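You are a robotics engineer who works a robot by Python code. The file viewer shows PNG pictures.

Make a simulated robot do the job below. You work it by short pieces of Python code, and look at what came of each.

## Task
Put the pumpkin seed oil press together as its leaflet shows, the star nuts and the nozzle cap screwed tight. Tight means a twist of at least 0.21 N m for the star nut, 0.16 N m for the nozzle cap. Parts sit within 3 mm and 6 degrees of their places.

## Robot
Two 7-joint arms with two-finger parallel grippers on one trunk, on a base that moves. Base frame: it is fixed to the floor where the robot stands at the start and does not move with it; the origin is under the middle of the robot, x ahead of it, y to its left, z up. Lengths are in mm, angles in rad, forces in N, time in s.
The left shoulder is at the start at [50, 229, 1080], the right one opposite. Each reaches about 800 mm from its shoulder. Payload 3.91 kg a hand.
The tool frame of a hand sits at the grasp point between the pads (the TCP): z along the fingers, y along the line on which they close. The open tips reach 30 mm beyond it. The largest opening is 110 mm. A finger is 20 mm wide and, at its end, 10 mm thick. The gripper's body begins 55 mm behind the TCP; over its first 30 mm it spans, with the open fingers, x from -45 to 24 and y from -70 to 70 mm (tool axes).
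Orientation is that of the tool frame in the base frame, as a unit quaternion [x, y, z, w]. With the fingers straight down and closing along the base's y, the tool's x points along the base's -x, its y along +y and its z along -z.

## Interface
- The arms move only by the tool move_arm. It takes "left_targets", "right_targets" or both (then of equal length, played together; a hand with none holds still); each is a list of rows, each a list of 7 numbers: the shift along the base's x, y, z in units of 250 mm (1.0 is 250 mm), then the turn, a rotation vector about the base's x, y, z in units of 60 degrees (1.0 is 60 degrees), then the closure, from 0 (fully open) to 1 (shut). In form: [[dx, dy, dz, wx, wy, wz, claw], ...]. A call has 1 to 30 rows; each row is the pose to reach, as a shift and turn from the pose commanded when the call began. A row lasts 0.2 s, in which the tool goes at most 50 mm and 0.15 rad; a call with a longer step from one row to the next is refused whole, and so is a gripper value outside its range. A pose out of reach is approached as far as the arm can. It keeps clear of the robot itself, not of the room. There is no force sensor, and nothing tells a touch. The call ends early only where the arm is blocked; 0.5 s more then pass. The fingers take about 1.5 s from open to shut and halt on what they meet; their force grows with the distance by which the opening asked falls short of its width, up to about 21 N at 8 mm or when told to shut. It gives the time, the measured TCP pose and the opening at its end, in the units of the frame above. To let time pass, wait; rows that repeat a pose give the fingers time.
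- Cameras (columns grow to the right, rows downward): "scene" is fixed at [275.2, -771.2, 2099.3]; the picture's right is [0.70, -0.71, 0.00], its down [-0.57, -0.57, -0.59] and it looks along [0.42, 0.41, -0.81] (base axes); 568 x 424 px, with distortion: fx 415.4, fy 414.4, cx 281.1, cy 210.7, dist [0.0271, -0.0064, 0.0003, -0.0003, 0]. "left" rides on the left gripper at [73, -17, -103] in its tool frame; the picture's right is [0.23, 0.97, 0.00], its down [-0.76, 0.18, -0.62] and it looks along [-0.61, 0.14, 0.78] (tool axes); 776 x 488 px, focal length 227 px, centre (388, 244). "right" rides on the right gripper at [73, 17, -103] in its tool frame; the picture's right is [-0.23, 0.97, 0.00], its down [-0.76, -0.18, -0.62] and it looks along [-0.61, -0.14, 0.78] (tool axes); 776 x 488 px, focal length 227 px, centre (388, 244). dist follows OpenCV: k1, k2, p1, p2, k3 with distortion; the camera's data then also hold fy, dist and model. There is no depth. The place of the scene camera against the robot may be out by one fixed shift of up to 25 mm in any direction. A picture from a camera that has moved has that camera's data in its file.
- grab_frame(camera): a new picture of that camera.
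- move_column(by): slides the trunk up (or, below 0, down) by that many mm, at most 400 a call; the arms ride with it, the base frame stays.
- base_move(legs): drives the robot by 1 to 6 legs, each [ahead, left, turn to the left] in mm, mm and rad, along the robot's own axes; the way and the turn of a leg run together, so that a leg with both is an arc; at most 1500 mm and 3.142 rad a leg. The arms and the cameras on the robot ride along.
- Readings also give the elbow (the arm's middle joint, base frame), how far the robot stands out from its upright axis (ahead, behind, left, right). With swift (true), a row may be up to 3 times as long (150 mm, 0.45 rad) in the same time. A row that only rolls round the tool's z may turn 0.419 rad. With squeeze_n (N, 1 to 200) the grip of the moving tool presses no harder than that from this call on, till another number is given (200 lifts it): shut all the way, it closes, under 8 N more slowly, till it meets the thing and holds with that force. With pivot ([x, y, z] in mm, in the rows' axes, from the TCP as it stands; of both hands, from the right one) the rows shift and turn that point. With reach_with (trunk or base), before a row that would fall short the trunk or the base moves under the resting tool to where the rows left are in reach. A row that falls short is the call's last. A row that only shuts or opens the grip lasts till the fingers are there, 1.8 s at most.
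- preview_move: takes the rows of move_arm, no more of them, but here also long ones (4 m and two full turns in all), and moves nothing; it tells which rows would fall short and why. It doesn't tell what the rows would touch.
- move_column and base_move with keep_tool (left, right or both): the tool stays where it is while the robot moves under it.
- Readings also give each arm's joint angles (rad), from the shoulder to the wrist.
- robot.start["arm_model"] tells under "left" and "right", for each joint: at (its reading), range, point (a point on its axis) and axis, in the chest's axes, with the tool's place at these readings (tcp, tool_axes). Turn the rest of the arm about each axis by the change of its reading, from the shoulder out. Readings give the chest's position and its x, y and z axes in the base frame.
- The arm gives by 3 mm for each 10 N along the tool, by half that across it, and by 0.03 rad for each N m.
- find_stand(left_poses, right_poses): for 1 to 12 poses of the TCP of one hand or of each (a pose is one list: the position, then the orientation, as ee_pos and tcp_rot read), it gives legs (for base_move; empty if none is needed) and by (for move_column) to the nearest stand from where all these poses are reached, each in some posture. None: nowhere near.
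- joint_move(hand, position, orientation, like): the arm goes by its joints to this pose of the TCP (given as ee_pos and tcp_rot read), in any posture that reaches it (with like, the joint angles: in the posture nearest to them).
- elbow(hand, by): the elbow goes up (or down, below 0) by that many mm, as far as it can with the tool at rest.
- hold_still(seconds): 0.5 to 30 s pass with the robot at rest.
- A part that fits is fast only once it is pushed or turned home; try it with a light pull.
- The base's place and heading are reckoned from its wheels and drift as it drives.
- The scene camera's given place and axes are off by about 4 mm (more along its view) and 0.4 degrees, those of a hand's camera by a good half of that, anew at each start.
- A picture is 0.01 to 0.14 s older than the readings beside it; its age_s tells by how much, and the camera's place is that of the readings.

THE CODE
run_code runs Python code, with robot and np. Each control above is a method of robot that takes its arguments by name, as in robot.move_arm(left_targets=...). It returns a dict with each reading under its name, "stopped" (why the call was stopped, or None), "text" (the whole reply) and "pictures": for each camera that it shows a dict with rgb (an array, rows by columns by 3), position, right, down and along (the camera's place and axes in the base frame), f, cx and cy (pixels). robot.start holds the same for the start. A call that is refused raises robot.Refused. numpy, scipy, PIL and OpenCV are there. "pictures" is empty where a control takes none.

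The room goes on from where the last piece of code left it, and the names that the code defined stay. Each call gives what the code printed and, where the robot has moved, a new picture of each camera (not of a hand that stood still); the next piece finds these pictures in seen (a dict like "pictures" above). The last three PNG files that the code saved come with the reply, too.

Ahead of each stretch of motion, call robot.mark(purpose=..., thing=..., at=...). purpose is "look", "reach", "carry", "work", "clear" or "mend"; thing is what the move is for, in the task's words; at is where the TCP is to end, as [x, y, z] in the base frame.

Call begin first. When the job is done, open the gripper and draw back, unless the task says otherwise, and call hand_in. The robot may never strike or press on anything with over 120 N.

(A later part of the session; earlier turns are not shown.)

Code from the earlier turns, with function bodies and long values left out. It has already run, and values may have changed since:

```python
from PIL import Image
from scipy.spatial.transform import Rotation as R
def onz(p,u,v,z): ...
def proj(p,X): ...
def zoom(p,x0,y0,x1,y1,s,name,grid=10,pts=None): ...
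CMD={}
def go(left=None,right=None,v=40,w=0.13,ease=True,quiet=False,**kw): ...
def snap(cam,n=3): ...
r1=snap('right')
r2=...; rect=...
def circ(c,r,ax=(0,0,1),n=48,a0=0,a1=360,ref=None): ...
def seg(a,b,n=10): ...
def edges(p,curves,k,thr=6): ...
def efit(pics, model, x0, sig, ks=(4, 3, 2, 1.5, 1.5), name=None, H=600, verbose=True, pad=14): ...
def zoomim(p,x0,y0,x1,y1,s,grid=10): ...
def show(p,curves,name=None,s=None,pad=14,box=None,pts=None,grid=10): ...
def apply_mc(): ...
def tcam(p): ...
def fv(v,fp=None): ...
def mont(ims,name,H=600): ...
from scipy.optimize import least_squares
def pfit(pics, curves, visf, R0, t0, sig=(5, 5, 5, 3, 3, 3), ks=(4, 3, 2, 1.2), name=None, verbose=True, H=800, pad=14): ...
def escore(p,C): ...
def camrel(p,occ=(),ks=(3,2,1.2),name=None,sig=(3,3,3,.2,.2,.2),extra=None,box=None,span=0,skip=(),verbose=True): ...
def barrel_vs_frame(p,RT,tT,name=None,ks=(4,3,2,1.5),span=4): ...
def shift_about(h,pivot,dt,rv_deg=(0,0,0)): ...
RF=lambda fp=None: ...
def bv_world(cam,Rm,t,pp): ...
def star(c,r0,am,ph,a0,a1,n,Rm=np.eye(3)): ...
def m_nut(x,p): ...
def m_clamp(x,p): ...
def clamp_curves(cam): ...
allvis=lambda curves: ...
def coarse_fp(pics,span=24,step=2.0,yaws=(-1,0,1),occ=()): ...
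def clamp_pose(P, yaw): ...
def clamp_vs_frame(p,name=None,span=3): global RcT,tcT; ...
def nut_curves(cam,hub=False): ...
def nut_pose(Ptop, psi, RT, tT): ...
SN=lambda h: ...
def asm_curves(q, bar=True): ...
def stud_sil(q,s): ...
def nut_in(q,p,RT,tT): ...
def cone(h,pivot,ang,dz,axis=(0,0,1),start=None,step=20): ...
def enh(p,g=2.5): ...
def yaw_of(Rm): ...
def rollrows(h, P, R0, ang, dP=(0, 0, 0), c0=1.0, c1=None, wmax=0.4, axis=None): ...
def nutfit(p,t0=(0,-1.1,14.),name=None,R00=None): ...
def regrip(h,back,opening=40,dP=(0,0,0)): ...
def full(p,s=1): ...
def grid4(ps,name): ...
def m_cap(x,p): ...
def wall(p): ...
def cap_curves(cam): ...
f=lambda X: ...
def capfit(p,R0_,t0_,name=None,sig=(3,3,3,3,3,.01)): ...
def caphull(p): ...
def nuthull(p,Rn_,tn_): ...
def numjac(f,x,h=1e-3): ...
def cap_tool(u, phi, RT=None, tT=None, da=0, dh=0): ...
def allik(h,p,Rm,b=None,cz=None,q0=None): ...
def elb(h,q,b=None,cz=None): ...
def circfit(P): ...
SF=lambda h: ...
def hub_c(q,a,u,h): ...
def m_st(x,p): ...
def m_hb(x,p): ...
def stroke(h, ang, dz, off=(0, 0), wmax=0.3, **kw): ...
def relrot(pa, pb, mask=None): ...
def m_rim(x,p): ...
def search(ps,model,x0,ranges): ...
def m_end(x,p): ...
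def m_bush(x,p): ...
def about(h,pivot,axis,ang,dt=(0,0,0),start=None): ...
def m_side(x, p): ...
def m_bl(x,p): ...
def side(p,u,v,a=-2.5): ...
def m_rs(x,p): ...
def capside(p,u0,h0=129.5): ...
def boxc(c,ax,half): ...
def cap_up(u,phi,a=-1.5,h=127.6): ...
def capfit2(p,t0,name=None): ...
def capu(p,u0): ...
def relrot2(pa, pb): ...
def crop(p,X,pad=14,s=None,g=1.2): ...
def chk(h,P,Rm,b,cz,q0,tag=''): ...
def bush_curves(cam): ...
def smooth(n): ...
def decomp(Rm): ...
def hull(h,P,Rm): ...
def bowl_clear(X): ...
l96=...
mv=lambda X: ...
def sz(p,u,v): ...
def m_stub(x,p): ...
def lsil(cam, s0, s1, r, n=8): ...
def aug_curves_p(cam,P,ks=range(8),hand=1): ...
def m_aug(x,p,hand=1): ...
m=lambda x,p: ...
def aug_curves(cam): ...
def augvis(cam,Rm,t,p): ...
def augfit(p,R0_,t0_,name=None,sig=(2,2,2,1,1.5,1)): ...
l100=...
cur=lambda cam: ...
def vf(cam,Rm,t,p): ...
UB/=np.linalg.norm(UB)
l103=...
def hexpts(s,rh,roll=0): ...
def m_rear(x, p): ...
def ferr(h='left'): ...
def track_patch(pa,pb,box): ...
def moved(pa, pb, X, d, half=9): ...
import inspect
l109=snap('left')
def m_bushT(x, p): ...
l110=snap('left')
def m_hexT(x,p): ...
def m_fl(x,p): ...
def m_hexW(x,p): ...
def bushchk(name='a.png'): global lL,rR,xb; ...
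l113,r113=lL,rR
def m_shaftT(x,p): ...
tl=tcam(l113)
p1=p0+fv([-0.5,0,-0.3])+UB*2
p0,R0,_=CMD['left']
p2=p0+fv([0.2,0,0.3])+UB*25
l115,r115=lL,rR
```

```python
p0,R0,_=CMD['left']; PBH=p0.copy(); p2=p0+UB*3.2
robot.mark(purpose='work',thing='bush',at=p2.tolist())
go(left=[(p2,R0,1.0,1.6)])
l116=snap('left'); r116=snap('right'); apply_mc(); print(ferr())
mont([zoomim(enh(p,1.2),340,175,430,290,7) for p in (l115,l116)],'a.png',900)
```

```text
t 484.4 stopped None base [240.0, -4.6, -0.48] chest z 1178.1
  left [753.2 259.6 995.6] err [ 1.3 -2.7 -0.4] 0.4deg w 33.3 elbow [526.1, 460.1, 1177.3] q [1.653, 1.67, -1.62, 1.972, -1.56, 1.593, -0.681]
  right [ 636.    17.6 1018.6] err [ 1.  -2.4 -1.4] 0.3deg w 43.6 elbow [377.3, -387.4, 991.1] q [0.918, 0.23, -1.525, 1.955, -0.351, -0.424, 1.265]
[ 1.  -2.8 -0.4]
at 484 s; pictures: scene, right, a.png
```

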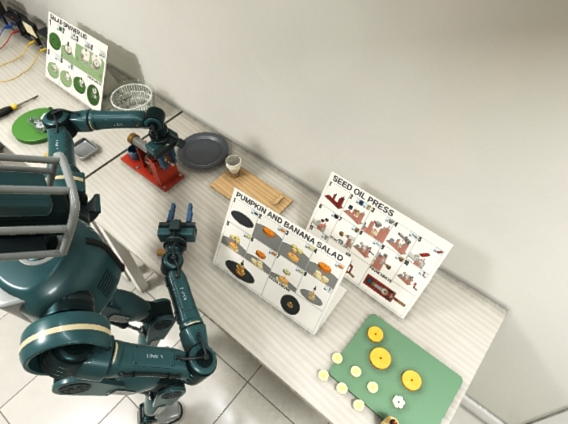

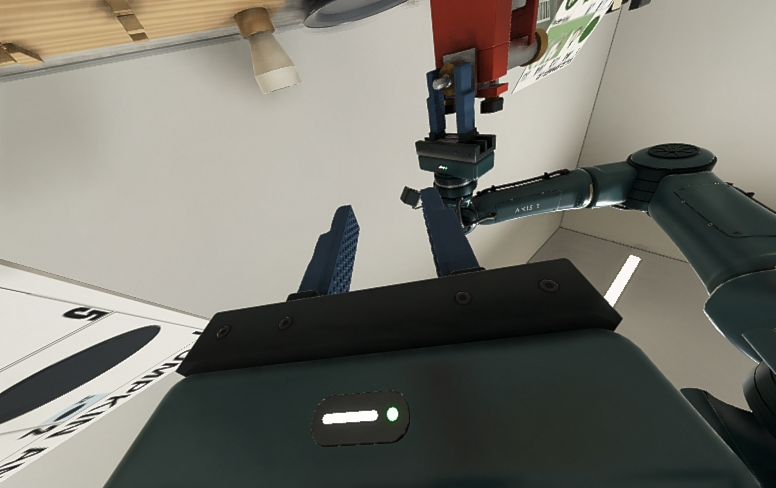

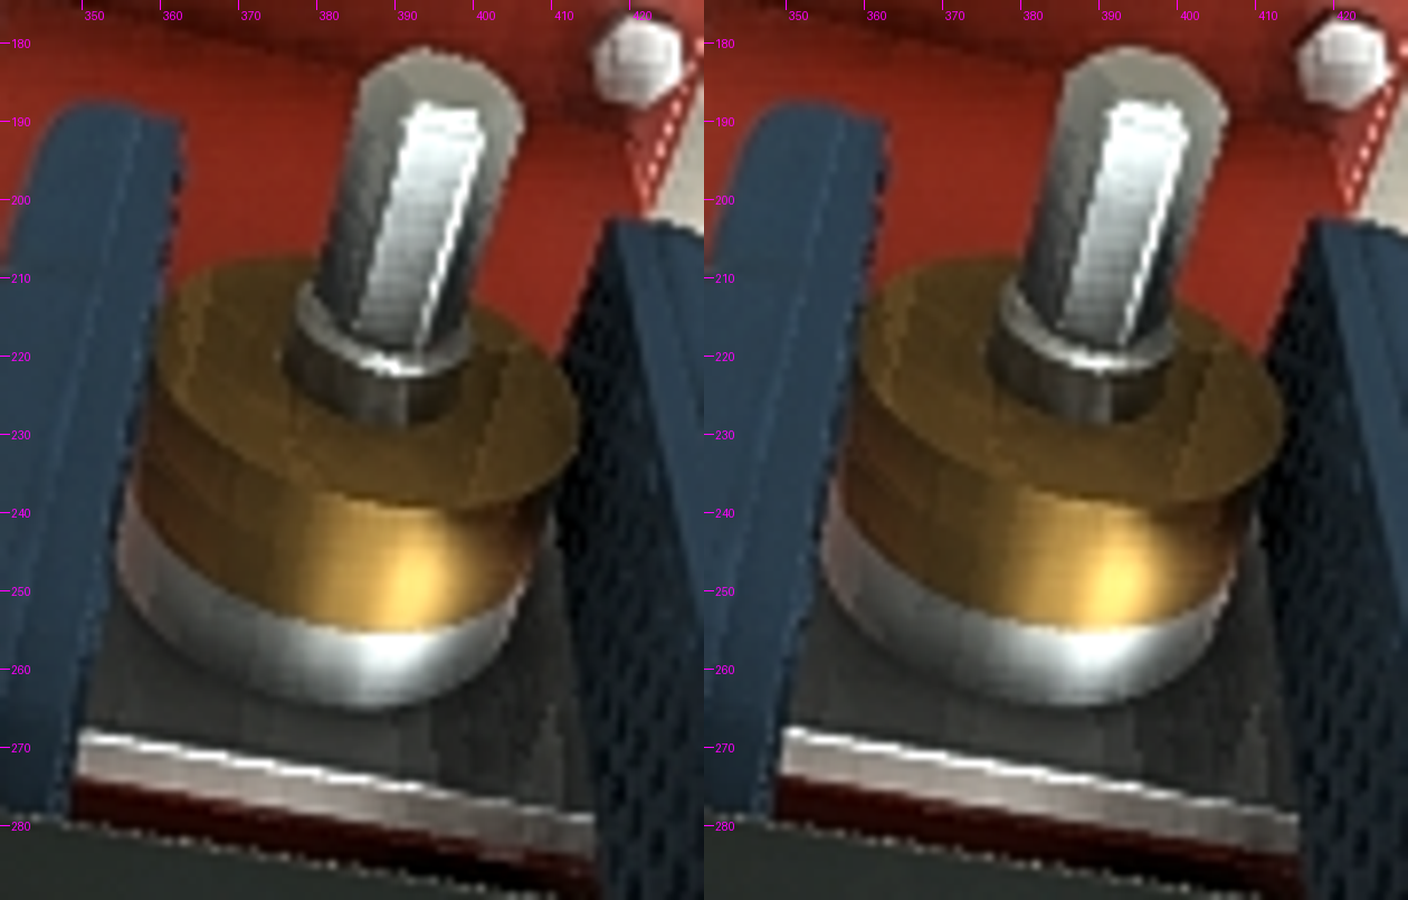

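```python
import os,glob
print(sorted([(os.path.basename(f),int(os.path.getsize(f)/1000)) for f in glob.glob('*.png')]))
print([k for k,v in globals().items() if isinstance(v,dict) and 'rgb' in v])
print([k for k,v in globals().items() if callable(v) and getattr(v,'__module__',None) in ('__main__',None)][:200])
```

```text
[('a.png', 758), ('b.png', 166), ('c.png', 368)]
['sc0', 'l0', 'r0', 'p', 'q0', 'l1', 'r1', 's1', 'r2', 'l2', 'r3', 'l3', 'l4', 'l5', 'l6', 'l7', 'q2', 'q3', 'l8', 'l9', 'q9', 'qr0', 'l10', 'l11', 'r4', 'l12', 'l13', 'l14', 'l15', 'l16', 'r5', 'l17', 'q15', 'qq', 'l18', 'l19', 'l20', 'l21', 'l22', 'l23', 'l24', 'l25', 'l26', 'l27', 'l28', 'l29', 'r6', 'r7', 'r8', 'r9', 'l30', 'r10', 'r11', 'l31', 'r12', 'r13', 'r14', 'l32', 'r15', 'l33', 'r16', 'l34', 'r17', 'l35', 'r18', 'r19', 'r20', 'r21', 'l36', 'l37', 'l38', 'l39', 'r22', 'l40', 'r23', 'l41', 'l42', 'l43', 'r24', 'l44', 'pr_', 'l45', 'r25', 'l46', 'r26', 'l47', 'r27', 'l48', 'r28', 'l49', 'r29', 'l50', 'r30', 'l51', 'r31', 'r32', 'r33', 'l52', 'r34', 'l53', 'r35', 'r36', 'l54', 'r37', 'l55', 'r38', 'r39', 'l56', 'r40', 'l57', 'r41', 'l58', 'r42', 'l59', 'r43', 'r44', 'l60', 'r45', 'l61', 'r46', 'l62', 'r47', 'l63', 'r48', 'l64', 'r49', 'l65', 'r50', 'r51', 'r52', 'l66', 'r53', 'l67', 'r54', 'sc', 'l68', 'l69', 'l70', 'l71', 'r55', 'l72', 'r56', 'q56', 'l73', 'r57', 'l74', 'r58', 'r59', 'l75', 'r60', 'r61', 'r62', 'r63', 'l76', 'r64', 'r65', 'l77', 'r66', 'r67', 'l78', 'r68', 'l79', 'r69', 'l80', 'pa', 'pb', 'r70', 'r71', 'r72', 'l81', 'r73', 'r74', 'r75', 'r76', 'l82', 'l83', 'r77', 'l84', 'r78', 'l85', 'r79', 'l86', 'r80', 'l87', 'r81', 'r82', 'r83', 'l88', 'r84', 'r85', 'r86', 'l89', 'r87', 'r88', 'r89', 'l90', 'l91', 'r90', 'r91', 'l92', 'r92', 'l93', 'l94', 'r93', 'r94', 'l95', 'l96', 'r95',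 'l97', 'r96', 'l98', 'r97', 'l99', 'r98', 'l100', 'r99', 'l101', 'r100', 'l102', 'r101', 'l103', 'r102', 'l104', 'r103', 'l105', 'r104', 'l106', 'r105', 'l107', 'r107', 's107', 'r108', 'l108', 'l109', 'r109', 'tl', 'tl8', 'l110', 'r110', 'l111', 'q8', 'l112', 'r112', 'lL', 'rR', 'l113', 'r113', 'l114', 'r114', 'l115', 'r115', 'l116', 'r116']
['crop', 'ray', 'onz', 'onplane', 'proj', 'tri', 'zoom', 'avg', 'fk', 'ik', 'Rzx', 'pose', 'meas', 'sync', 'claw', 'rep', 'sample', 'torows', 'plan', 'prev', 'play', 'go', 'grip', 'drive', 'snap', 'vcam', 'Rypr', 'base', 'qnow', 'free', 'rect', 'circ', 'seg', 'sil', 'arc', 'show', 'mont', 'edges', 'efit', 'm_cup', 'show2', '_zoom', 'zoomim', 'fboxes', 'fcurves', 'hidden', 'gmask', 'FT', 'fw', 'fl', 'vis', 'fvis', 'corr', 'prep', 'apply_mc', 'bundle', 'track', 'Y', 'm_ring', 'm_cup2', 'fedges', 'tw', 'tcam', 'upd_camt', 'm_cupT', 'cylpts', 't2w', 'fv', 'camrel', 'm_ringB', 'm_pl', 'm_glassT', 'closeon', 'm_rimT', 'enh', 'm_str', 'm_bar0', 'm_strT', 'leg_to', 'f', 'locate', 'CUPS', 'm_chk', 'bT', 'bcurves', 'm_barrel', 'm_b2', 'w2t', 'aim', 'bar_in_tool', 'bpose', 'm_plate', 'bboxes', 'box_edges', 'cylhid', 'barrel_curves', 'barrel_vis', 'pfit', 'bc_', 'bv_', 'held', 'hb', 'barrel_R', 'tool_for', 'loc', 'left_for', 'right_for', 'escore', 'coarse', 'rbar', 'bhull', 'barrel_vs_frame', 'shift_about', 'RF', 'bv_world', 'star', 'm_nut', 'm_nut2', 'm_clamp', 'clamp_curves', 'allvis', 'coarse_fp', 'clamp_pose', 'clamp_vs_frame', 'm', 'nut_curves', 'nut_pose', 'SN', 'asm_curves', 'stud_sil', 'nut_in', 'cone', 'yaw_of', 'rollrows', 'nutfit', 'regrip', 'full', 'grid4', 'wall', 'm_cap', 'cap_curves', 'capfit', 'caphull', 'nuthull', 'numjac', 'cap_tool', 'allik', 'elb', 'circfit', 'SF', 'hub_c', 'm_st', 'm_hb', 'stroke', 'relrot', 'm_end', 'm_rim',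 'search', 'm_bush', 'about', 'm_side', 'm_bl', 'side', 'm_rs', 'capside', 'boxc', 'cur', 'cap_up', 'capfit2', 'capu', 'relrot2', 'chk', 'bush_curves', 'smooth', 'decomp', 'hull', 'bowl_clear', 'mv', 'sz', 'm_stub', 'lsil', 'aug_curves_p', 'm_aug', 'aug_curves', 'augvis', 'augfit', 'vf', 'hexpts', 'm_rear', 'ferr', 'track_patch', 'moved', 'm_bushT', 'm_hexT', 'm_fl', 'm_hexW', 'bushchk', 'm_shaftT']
at 484 s; pictures: none, as the robot has not moved
```

```python
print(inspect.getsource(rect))
names=['l1','r1','r2','l2','r3','l3']
o=Image.new('RGB',(776*2,488*3))
for i,n in enumerate(names): o.paste(Image.fromarray(np.clip(globals()[n]['rgb'],0,255).astype(np.uint8)),((i%2)*776,(i//2)*488))
o.save('a.png')
```

```text
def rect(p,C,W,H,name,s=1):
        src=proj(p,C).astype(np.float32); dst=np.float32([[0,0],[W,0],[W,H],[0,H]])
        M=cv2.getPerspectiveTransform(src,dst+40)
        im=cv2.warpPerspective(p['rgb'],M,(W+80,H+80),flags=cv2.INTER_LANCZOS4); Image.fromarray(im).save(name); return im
at 484 s; pictures: a.png
```

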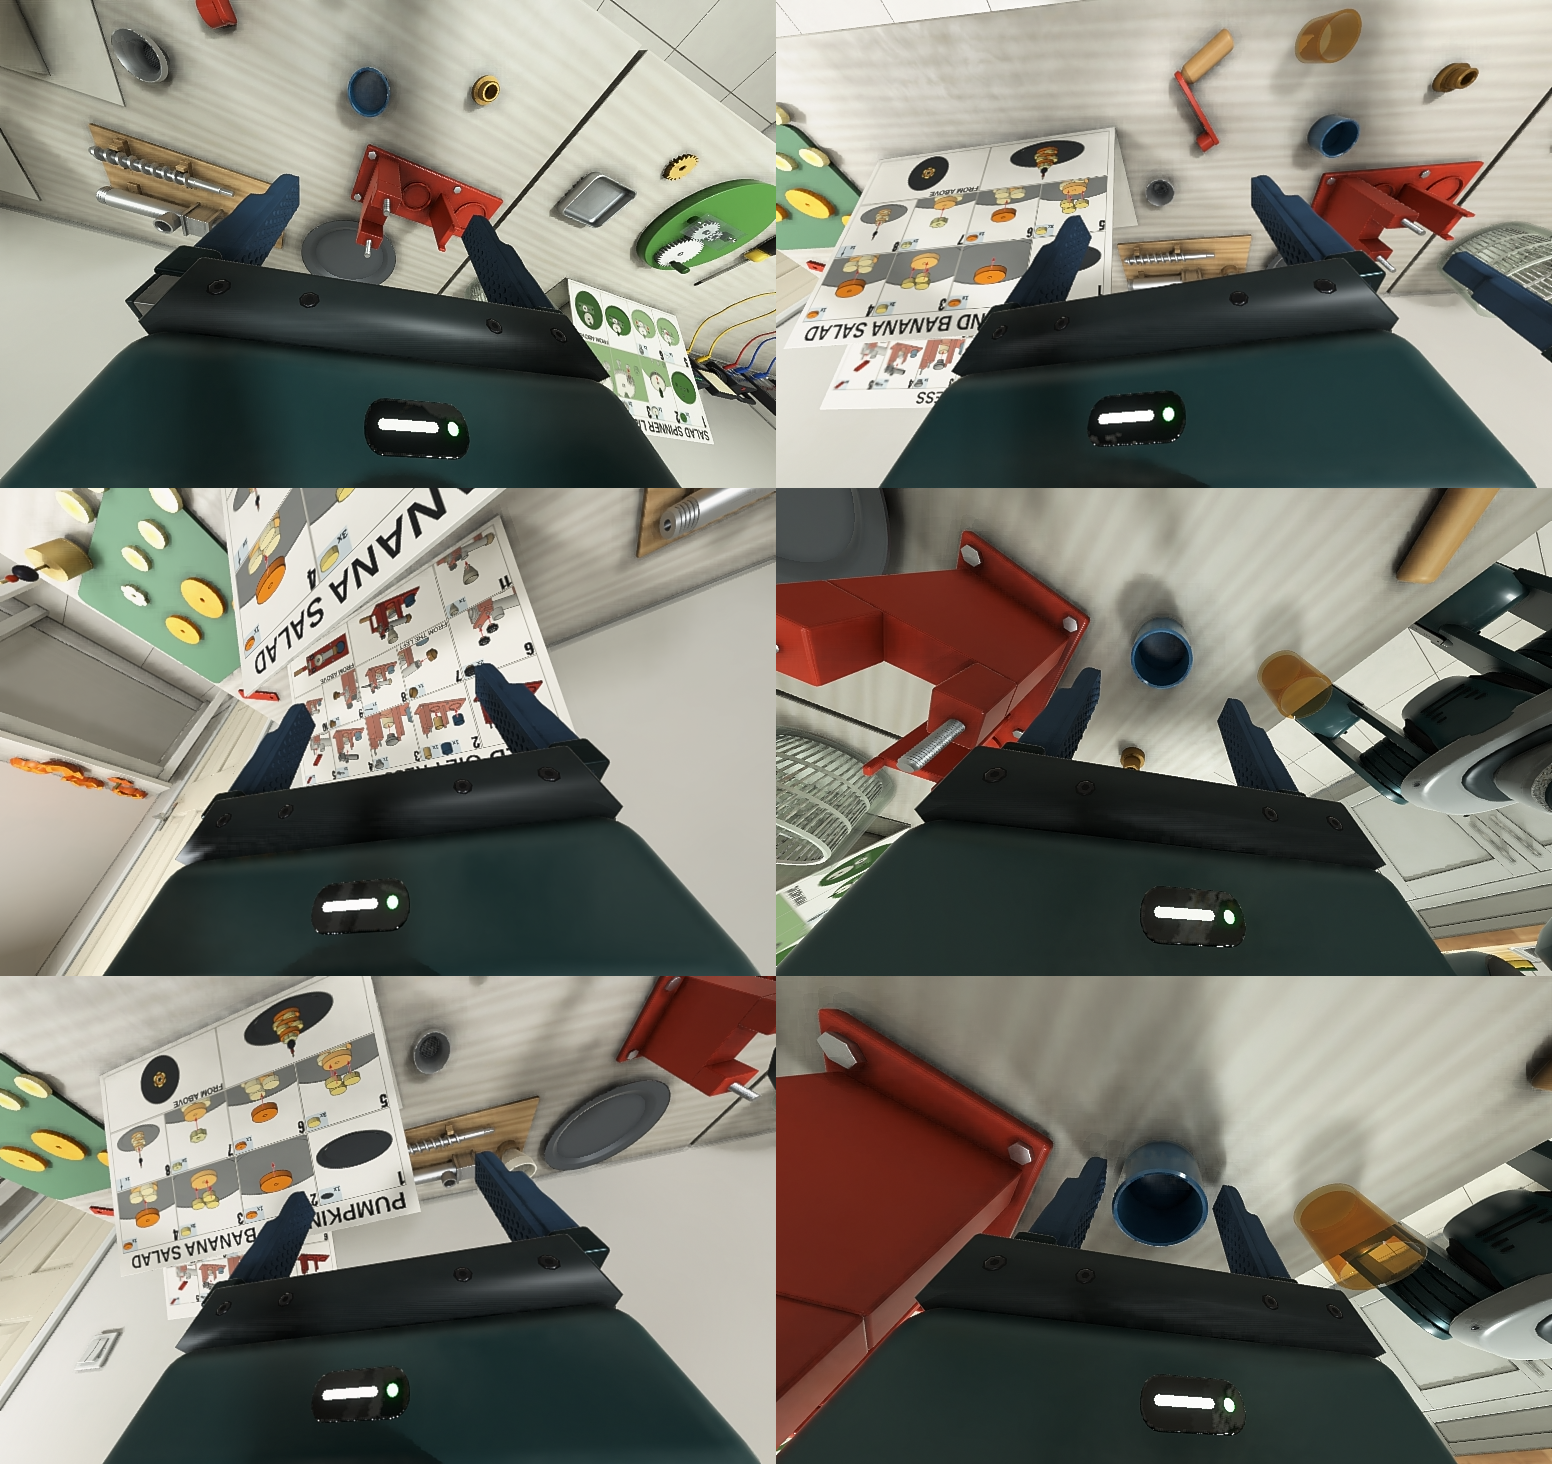

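```python
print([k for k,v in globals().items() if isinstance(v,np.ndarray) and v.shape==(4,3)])
# leaflet corners from the scene picture and r2
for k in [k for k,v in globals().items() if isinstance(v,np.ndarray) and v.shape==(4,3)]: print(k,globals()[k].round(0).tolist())
zoom(r2,270,10,570,300,5,'a.png')
zoom(enh(l109,1.0),590,220,776,470,6,'b.png')
```

```text
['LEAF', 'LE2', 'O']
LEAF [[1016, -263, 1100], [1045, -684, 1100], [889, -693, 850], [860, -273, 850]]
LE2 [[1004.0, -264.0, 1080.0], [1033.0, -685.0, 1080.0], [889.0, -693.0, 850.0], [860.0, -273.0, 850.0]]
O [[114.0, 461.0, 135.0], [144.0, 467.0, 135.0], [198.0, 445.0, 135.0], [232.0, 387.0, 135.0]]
at 484 s; pictures: a.png, b.png
```

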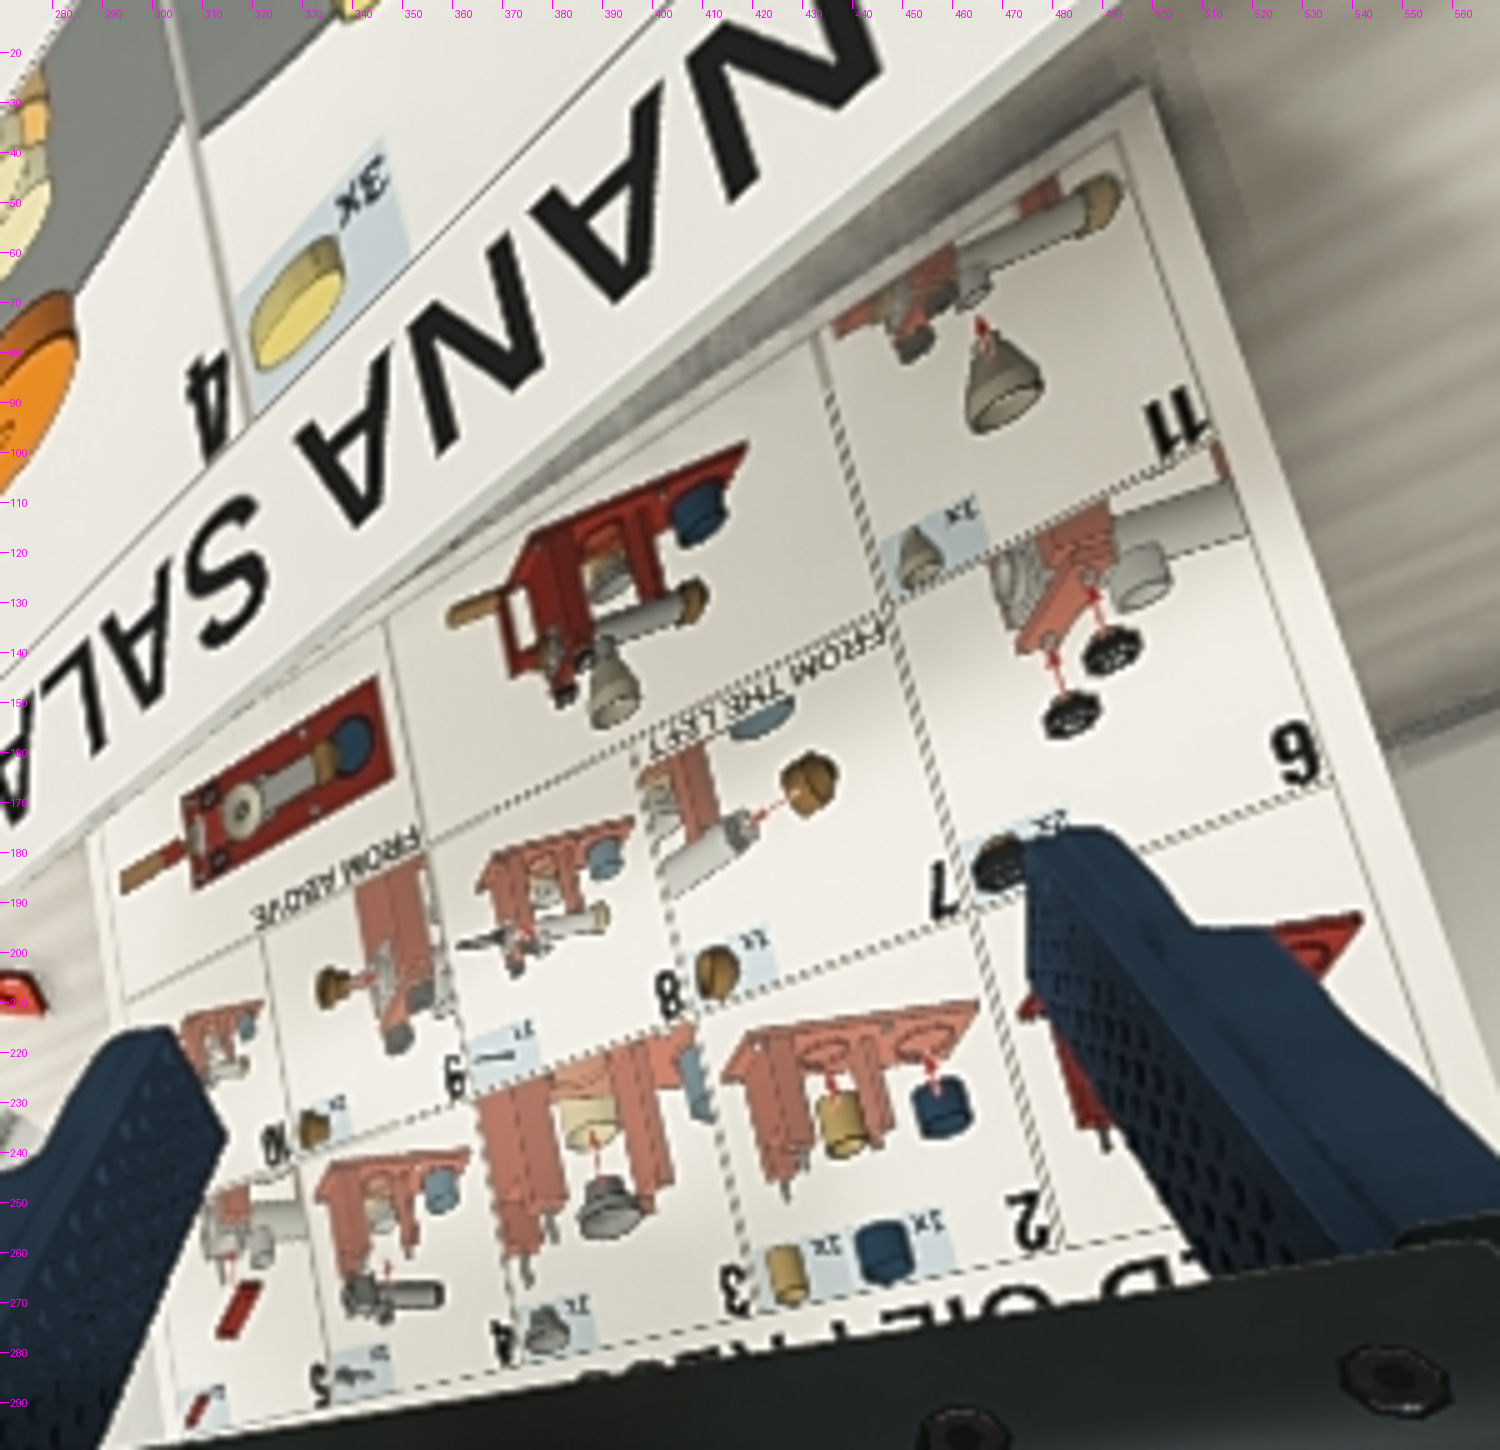

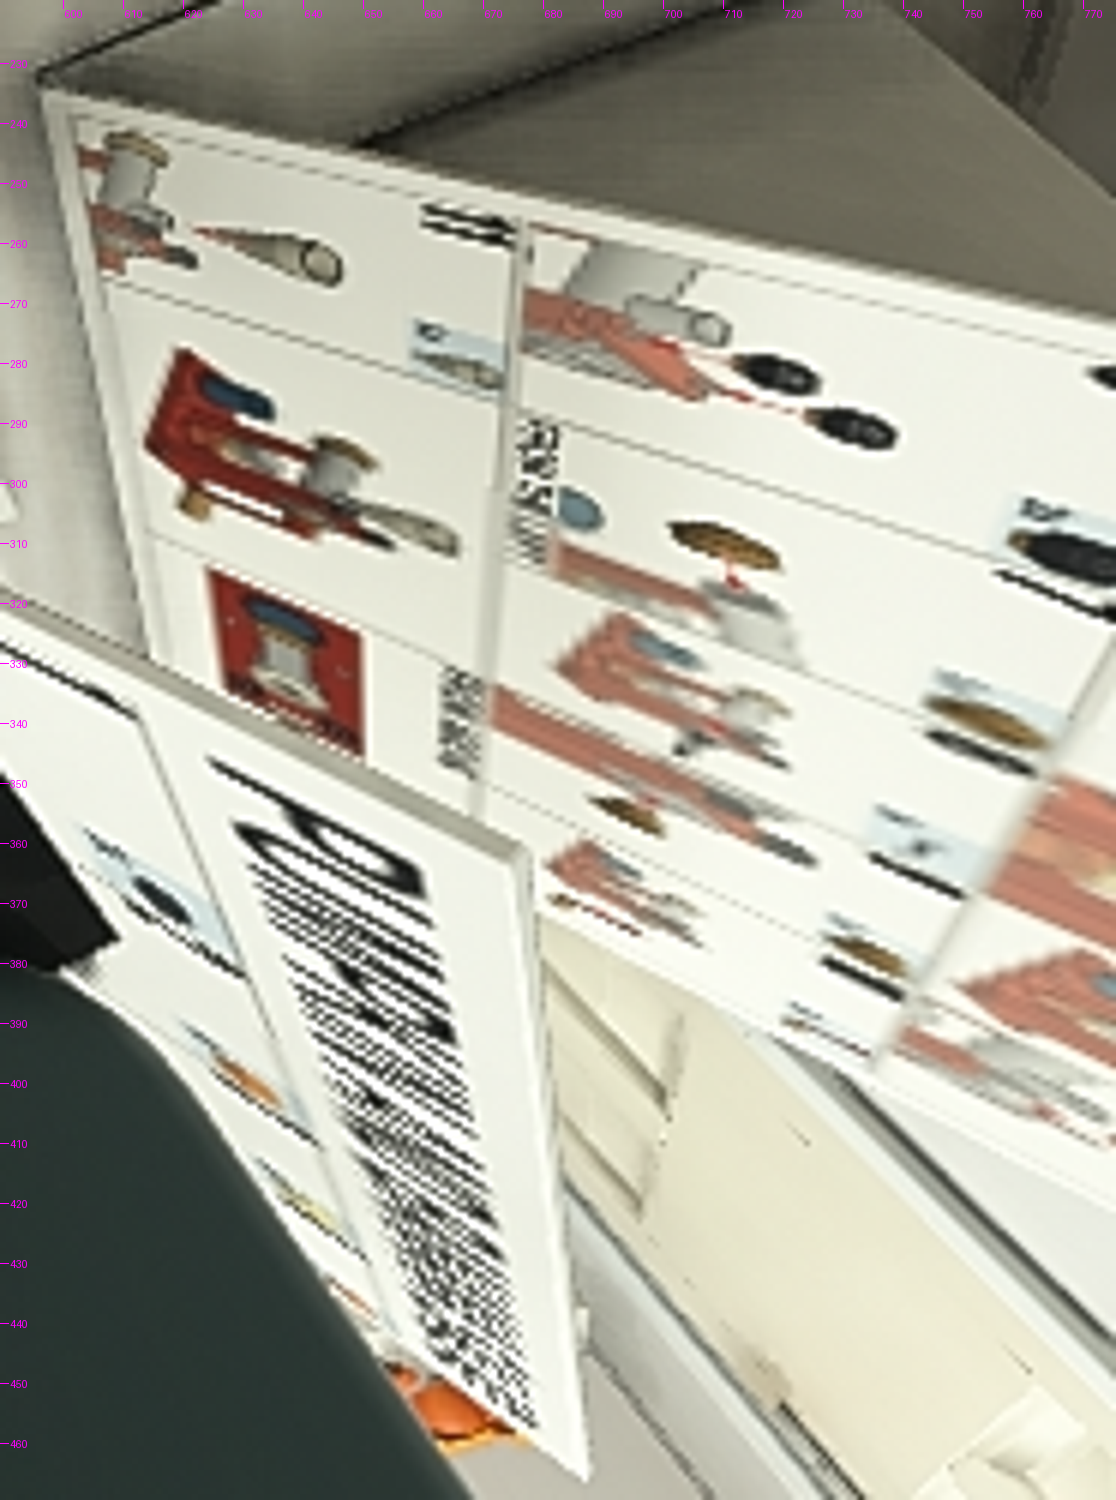

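```python
CR=np.array([[655,10,851],[655,40,875],[510,45,851],[510,45,875],[560,-35,851],[560,-35,875],[655,10,875]],float)
ims=[]
for n in ['l96','l100','l103','l109','r73','r76']:
    p=globals()[n]; print(n,p['base'],p['position'],proj(p,CR).round(0).tolist())
    try: ims.append(crop(p,CR,pad=16))
    except Exception as e: print(e)
mont(ims[:3],'a.png',700); mont(ims[3:],'b.png',700)
zoom(r1,380,20,480,160,8,'c.png')
```

```text
l96 [240.0, -4.3, -0.48] [ 760.9  -19.9 1261.7] [[419.0, 138.0], [407.0, 156.0], [452.0, 206.0], [455.0, 211.0], [473.0, 160.0], [477.0, 164.0], [421.0, 142.0]]
l100 [240.0, -4.5, -0.48] [ 786.4   90.4 1098.4] [[586.0, 7.0], [574.0, 55.0], [669.0, 124.0], [695.0, 130.0], [738.0, -16.0], [783.0, -26.0], [610.0, 0.0]]
l103 [240.0, -4.5, -0.48] [ 787.    97.5 1099.4] [[592.0, 2.0], [580.0, 49.0], [673.0, 123.0], [699.0, 128.0], [744.0, -19.0], [789.0, -29.0], [617.0, -6.0]]
l109 [240.0, -4.5, -0.48] [ 707.7  115.1 1179.9] [[396.0, 168.0], [385.0, 155.0], [306.0, 197.0], [302.0, 204.0], [361.0, 219.0], [360.0, 227.0], [397.0, 174.0]]
r73 [228.2, 212.7, 0.111] [ 639.2  310.8 1149.2] [[142.0, 131.0], [148.0, 132.0], [29.0, -73.0], [-12.0, -89.0], [19.0, 33.0], [-15.0, 31.0], [124.0, 137.0]]
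r76 [228.2, 212.7, 0.111] [ 657.7  352.1 1149.3] [[240.0, 242.0], [240.0, 241.0], [142.0, 166.0], [126.0, 173.0], [167.0, 224.0], [155.0, 233.0], [232.0, 252.0]]
at 484 s; pictures: a.png, b.png, c.png
```

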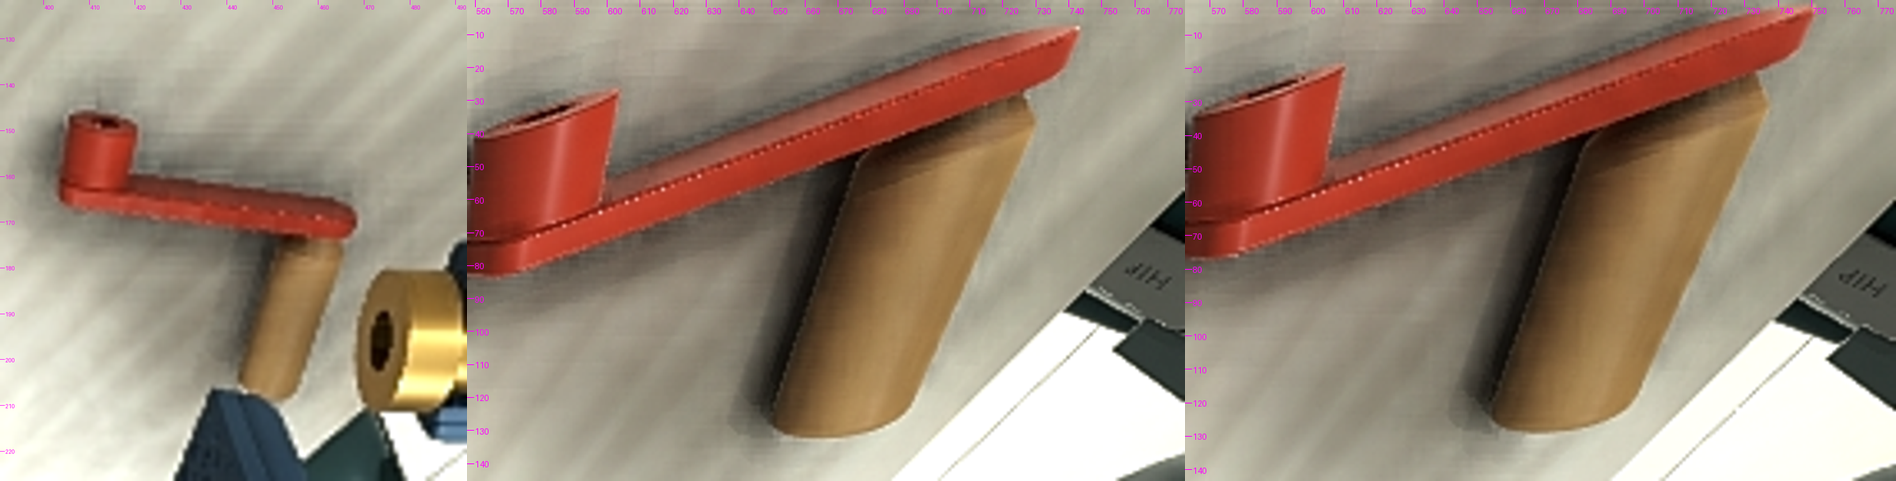

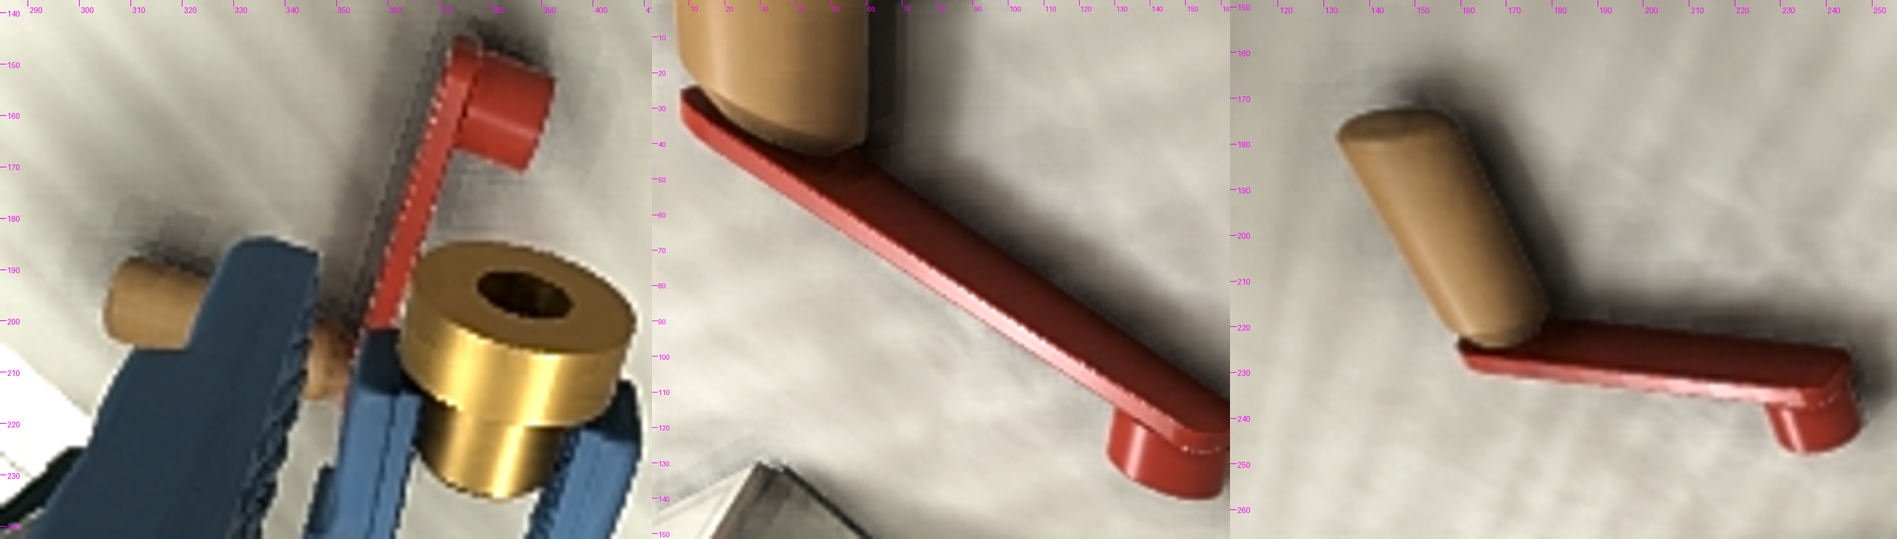

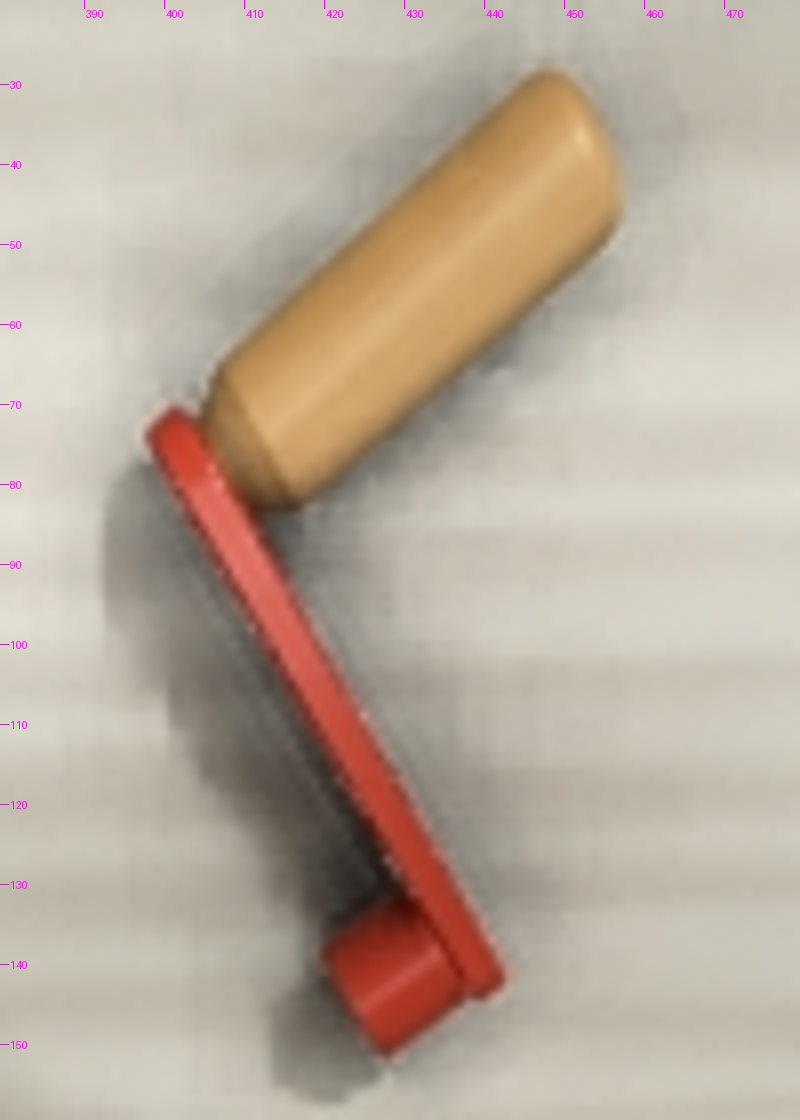

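```python
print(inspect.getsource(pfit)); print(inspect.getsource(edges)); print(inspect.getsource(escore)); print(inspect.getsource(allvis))
p=l96
for n,(u,v),z in [('open',(412.5,147.3),862),('hubarm',(411,163),872),('elbow',(459,169),872),('hend',(449,207),862)]: print(n,onz(p,u,v,z))
```

```text
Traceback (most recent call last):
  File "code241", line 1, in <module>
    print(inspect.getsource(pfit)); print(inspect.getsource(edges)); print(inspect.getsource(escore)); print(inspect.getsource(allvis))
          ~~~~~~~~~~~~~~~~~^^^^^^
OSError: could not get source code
at 484 s; pictures: none, as the robot has not moved
```

```python
p=l96
for n,(u,v),z in [('open',(412.5,147.3),862),('hubarm',(411,163),872),('elbow',(459,169),872),('hend',(449,207),862)]: print(n,onz(p,u,v,z))
```

```text
open [655.1  26.7 862. ]
hubarm [640.2  44.1 872. ]
elbow [573.6  -8.1 872. ]
hend [518.4  49.6 862. ]
at 484 s; pictures: none, as the robot has not moved
```

```python
CD=dict(Lh=18,rh=11,T=6,ra=11,L=85,rk=11.5,x0=6,x1=70)
def cr_inside(X,D,m=0.5):
    x,y,z=X[...,0],X[...,1],X[...,2]
    hub=(x>0)&(x<D['Lh']-m)&(y*y+z*z<(D['rh']-m)**2)
    yy=np.clip(y,0,D['L']); arm=(x<-m*0.2)&(x>-D['T']+m*0.2)&((y-yy)**2+z*z<(D['ra']-m)**2)
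    han=(x<-D['T']-2)&(x>-D['T']-D['x1']+m)&((y-D['L'])**2+z*z<(D['rk']-m)**2)
    return hub|arm|han
def cr_curves(cam,D):
    Lh,rh,T,ra,L,rk,x0,x1=[D[k] for k in ('Lh','rh','T','ra','L','rk','x0','x1')]; X=(1,0,0)
    out=lsil(cam,2,Lh-2,rh,6)+[circ([Lh,0,0],rh,X,n=24,a0=0,a1=345)]
    out+=[seg([x,4,z],[x,L-4,z],14) for x in (0,-T) for z in (-ra,ra)]
    out+=[circ([x,y,0],ra,X,n=8,a0=a-60,a1=a+60,ref=(0,1,0)) for x in (0,-T) for y,a in ((0,180),(L,0))]
    o=np.array([0,L,0]); out+=[c+o for c in lsil(cam-o,-T-x1+5,-T-x0-3,rk,12)]+[circ([-T-x1,L,0],rk-0.5,X,n=24,a0=0,a1=345)]
    return out
def cr_vis(cam,C,D):
    V=[]
    for c in C:
        d=cam-c; d/=np.linalg.norm(d,axis=1)[:,None]; s=np.r_[np.arange(0.6,12,0.6),np.arange(12,110,2.0)]
        V.append(~cr_inside(c[:,None,:]+d[:,None,:]*s[None,:,None],D).any(1))
    return V
def cr_fit(pics,R0,t0,D0,free=(),sig=(5,5,5,3,3,3),ks=(3,2,1.5,1.2),name=None,H=700,skip=(),dsig=2.0,extra=None):
    x=np.zeros(6+len(free)); sg=np.r_[sig,[dsig]*len(free)]
    def unp(x):
        D=dict(D0); D.update({k:D0[k]+x[6+i] for i,k in enumerate(free)})
        return R0@R.from_rotvec(np.radians(x[3:6])).as_matrix(),t0+R0@x[:3],D
    def cur(x,p):
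        Rm,t,D=unp(x); cam=(p['position']-t)@Rm; C=cr_curves(cam,D)+(extra(cam,D) if extra else []); return [c@Rm.T+t for c in C],cam,C,D
    for k in ks:
        E=[]
        for p in pics:
            W,cam,C,D=cur(x,p); V=cr_vis(cam,C,D)
            for i in skip: V[i]=V[i]&False
            e=edges(p,W,k); e[2]=e[2]&np.concatenate(V); E.append(e)
        rs=lambda x:[(((proj(p,np.vstack(cur(x,p)[0]))-e[0])*e[1]).sum(1))[e[2]] for p,e in zip(pics,E)]
        def f(x):
            r=np.concatenate(rs(x))/max(0.5,k/4); return np.r_[np.sign(r)*np.sqrt(np.log1p(r*r)),x/sg]
        s=least_squares(f,x); x=s.x
    Rm,t,D=unp(x); sd=np.sqrt(np.diag(np.linalg.inv(s.jac.T@s.jac)))
    print('t',t.round(2).tolist(),'d',x[:6].round(2).tolist(),'sd',sd[:6].round(2).tolist(),{k:round(float(D[k]),1) for k in free},'med',[round(float(np.median(np.abs(r))),2) for r in rs(x)],[int(e[2].sum()) for e in E])
    if name:
        ims=[]
        for p,e in zip(pics,E):
            W,cam,C,D=cur(x,p); V=cr_vis(cam,C,D); segs=[]
            for w,v in zip(W,V):
                for part in np.split(np.arange(len(v)),np.where(np.diff(v.astype(int))!=0)[0]+1):
                    if v[part[0]]: segs.append(w[part])
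            ims.append(show(p,segs,'/tmp/t.png',pts=e[0][e[2]]))
        mont(ims,name,H)
    return Rm,t,D
def cr_R(head):
    e1=np.array([np.cos(np.radians(head)),np.sin(np.radians(head)),0]); e3=np.array([0,0,-1.]); return np.array([e1,np.cross(e3,e1),e3]).T
Rc,tc,CD1=cr_fit([l96],cr_R(-52),np.array([643.5,41,862]),CD,free=('L','x1','Lh'),sig=(5,5,1,1,1,3),ks=(4,3,2,1.5),name='a.png',dsig=5)
Rc,tc,CD1=cr_fit([l96,l100,l103,l109,l110],Rc,tc,CD1,free=('L','x1','Lh','T','rh','ra','rk'),sig=(5,5,2,1,1,3),ks=(5,4,3,2,1.5),name='b.png')
print(Rc,np.degrees(np.arctan2(Rc[1,0],Rc[0,0])))
```

```text
t [640.57, 45.16, 862.46] d [-5.09, -0.26, -0.46, -0.35, 0.85, -1.77] sd [0.42, 0.31, 0.99, 0.92, 0.66, 0.37] {'L': 84.1, 'x1': 70.0, 'Lh': 23.0} med [0.38] [102]
t [641.49, 42.66, 864.23] d [2.54, 0.91, -1.73, 0.56, -1.1, 1.83] sd [0.09, 0.17, 0.28, 0.33, 0.19, 0.09] {'L': 84.0, 'x1': 68.8, 'Lh': 20.1, 'T': 7.5, 'rh': 12.8, 'ra': 12.8, 'rk': 11.8} med [0.22, 0.3, 0.37, 0.39, 0.36] [107, 109, 88, 97, 68]
[[ 0.6 -0.8  0. ]
 [-0.8 -0.6  0. ]
 [-0.  -0.  -1. ]] -52.05048516903249
at 484 s; pictures: a.png, b.png
```

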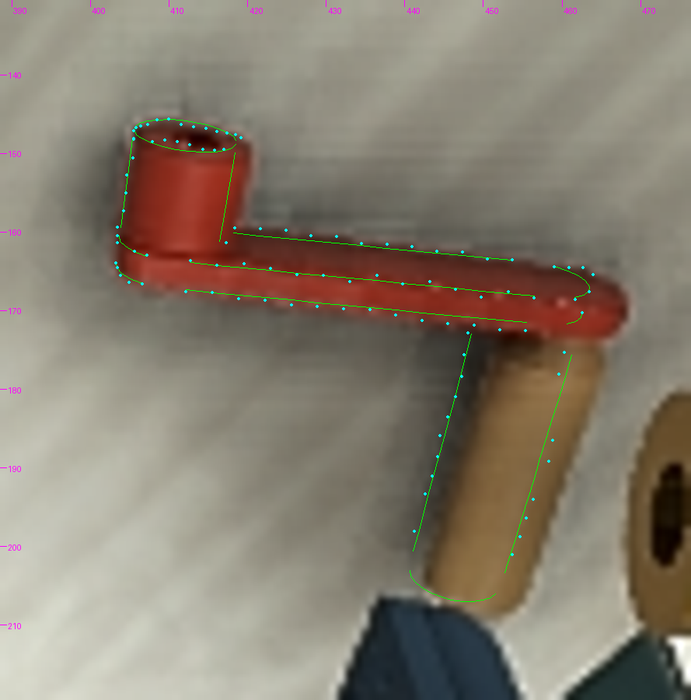

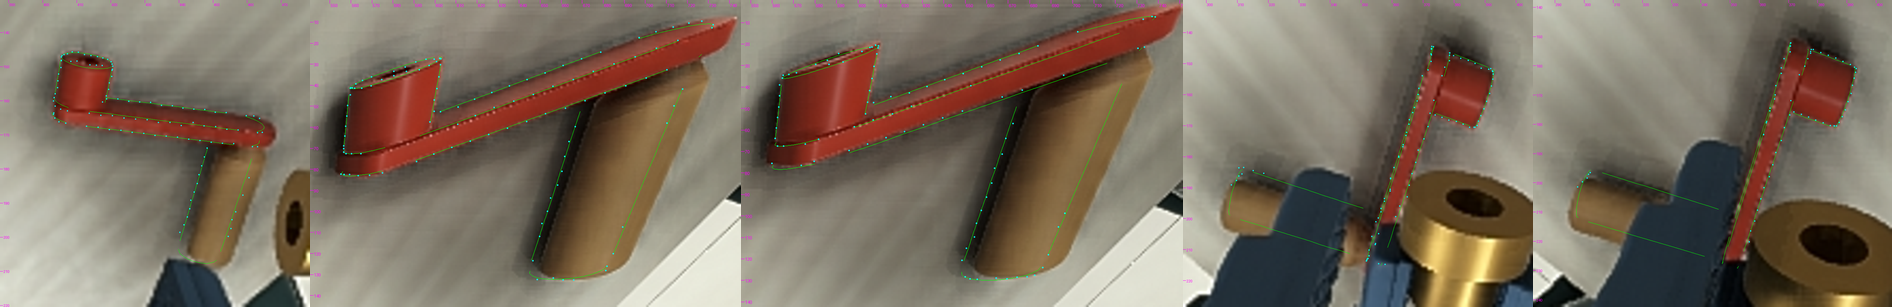

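```python
CD1.update(L=90,rk=12.5,x1=70)
Rc,tc,CD1=cr_fit([l96,l100,l103,l109,l110],Rc,tc,CD1,free=('L','x1','Lh','T','rh','ra','rk'),sig=(5,5,2,1,1,3),ks=(3,2,1.5,1.2),name='b.png')
print(Rc.round(3).tolist(),np.degrees(np.arctan2(Rc[1,0],Rc[0,0])))
_=cr_fit([l96],Rc,tc,CD1,sig=(3,3,1,1,1,2),name='a.png',H=800)
_=cr_fit([l100],Rc,tc,CD1,sig=(3,3,1,1,1,2),name='c.png',H=800)
```

```text
t [641.62, 42.71, 864.48] d [0.03, -0.13, -0.25, 0.69, -0.11, 0.09] sd [0.08, 0.17, 0.28, 0.27, 0.16, 0.07] {'L': 90.8, 'x1': 69.9, 'Lh': 20.0, 'T': 7.7, 'rh': 12.8, 'ra': 12.8, 'rk': 12.9} med [0.19, 0.21, 0.26, 0.32, 0.36] [103, 125, 91, 90, 61]
[[0.614, -0.79, 0.009], [-0.79, -0.614, 0.015], [-0.006, -0.016, -1.0]] -52.14265737375921
t [641.19, 42.67, 864.43] d [-0.23, 0.36, 0.05, 0.35, 0.2, -0.06] sd [0.32, 0.26, 0.92, 0.48, 0.54, 0.19] {} med [0.17] [103]
t [641.76, 42.79, 864.71] d [0.02, -0.16, -0.23, 0.11, 0.08, 0.07] sd [0.12, 0.36, 0.57, 0.2, 0.16, 0.06] {} med [0.18] [126]
at 484 s; pictures: b.png, a.png, c.png
```

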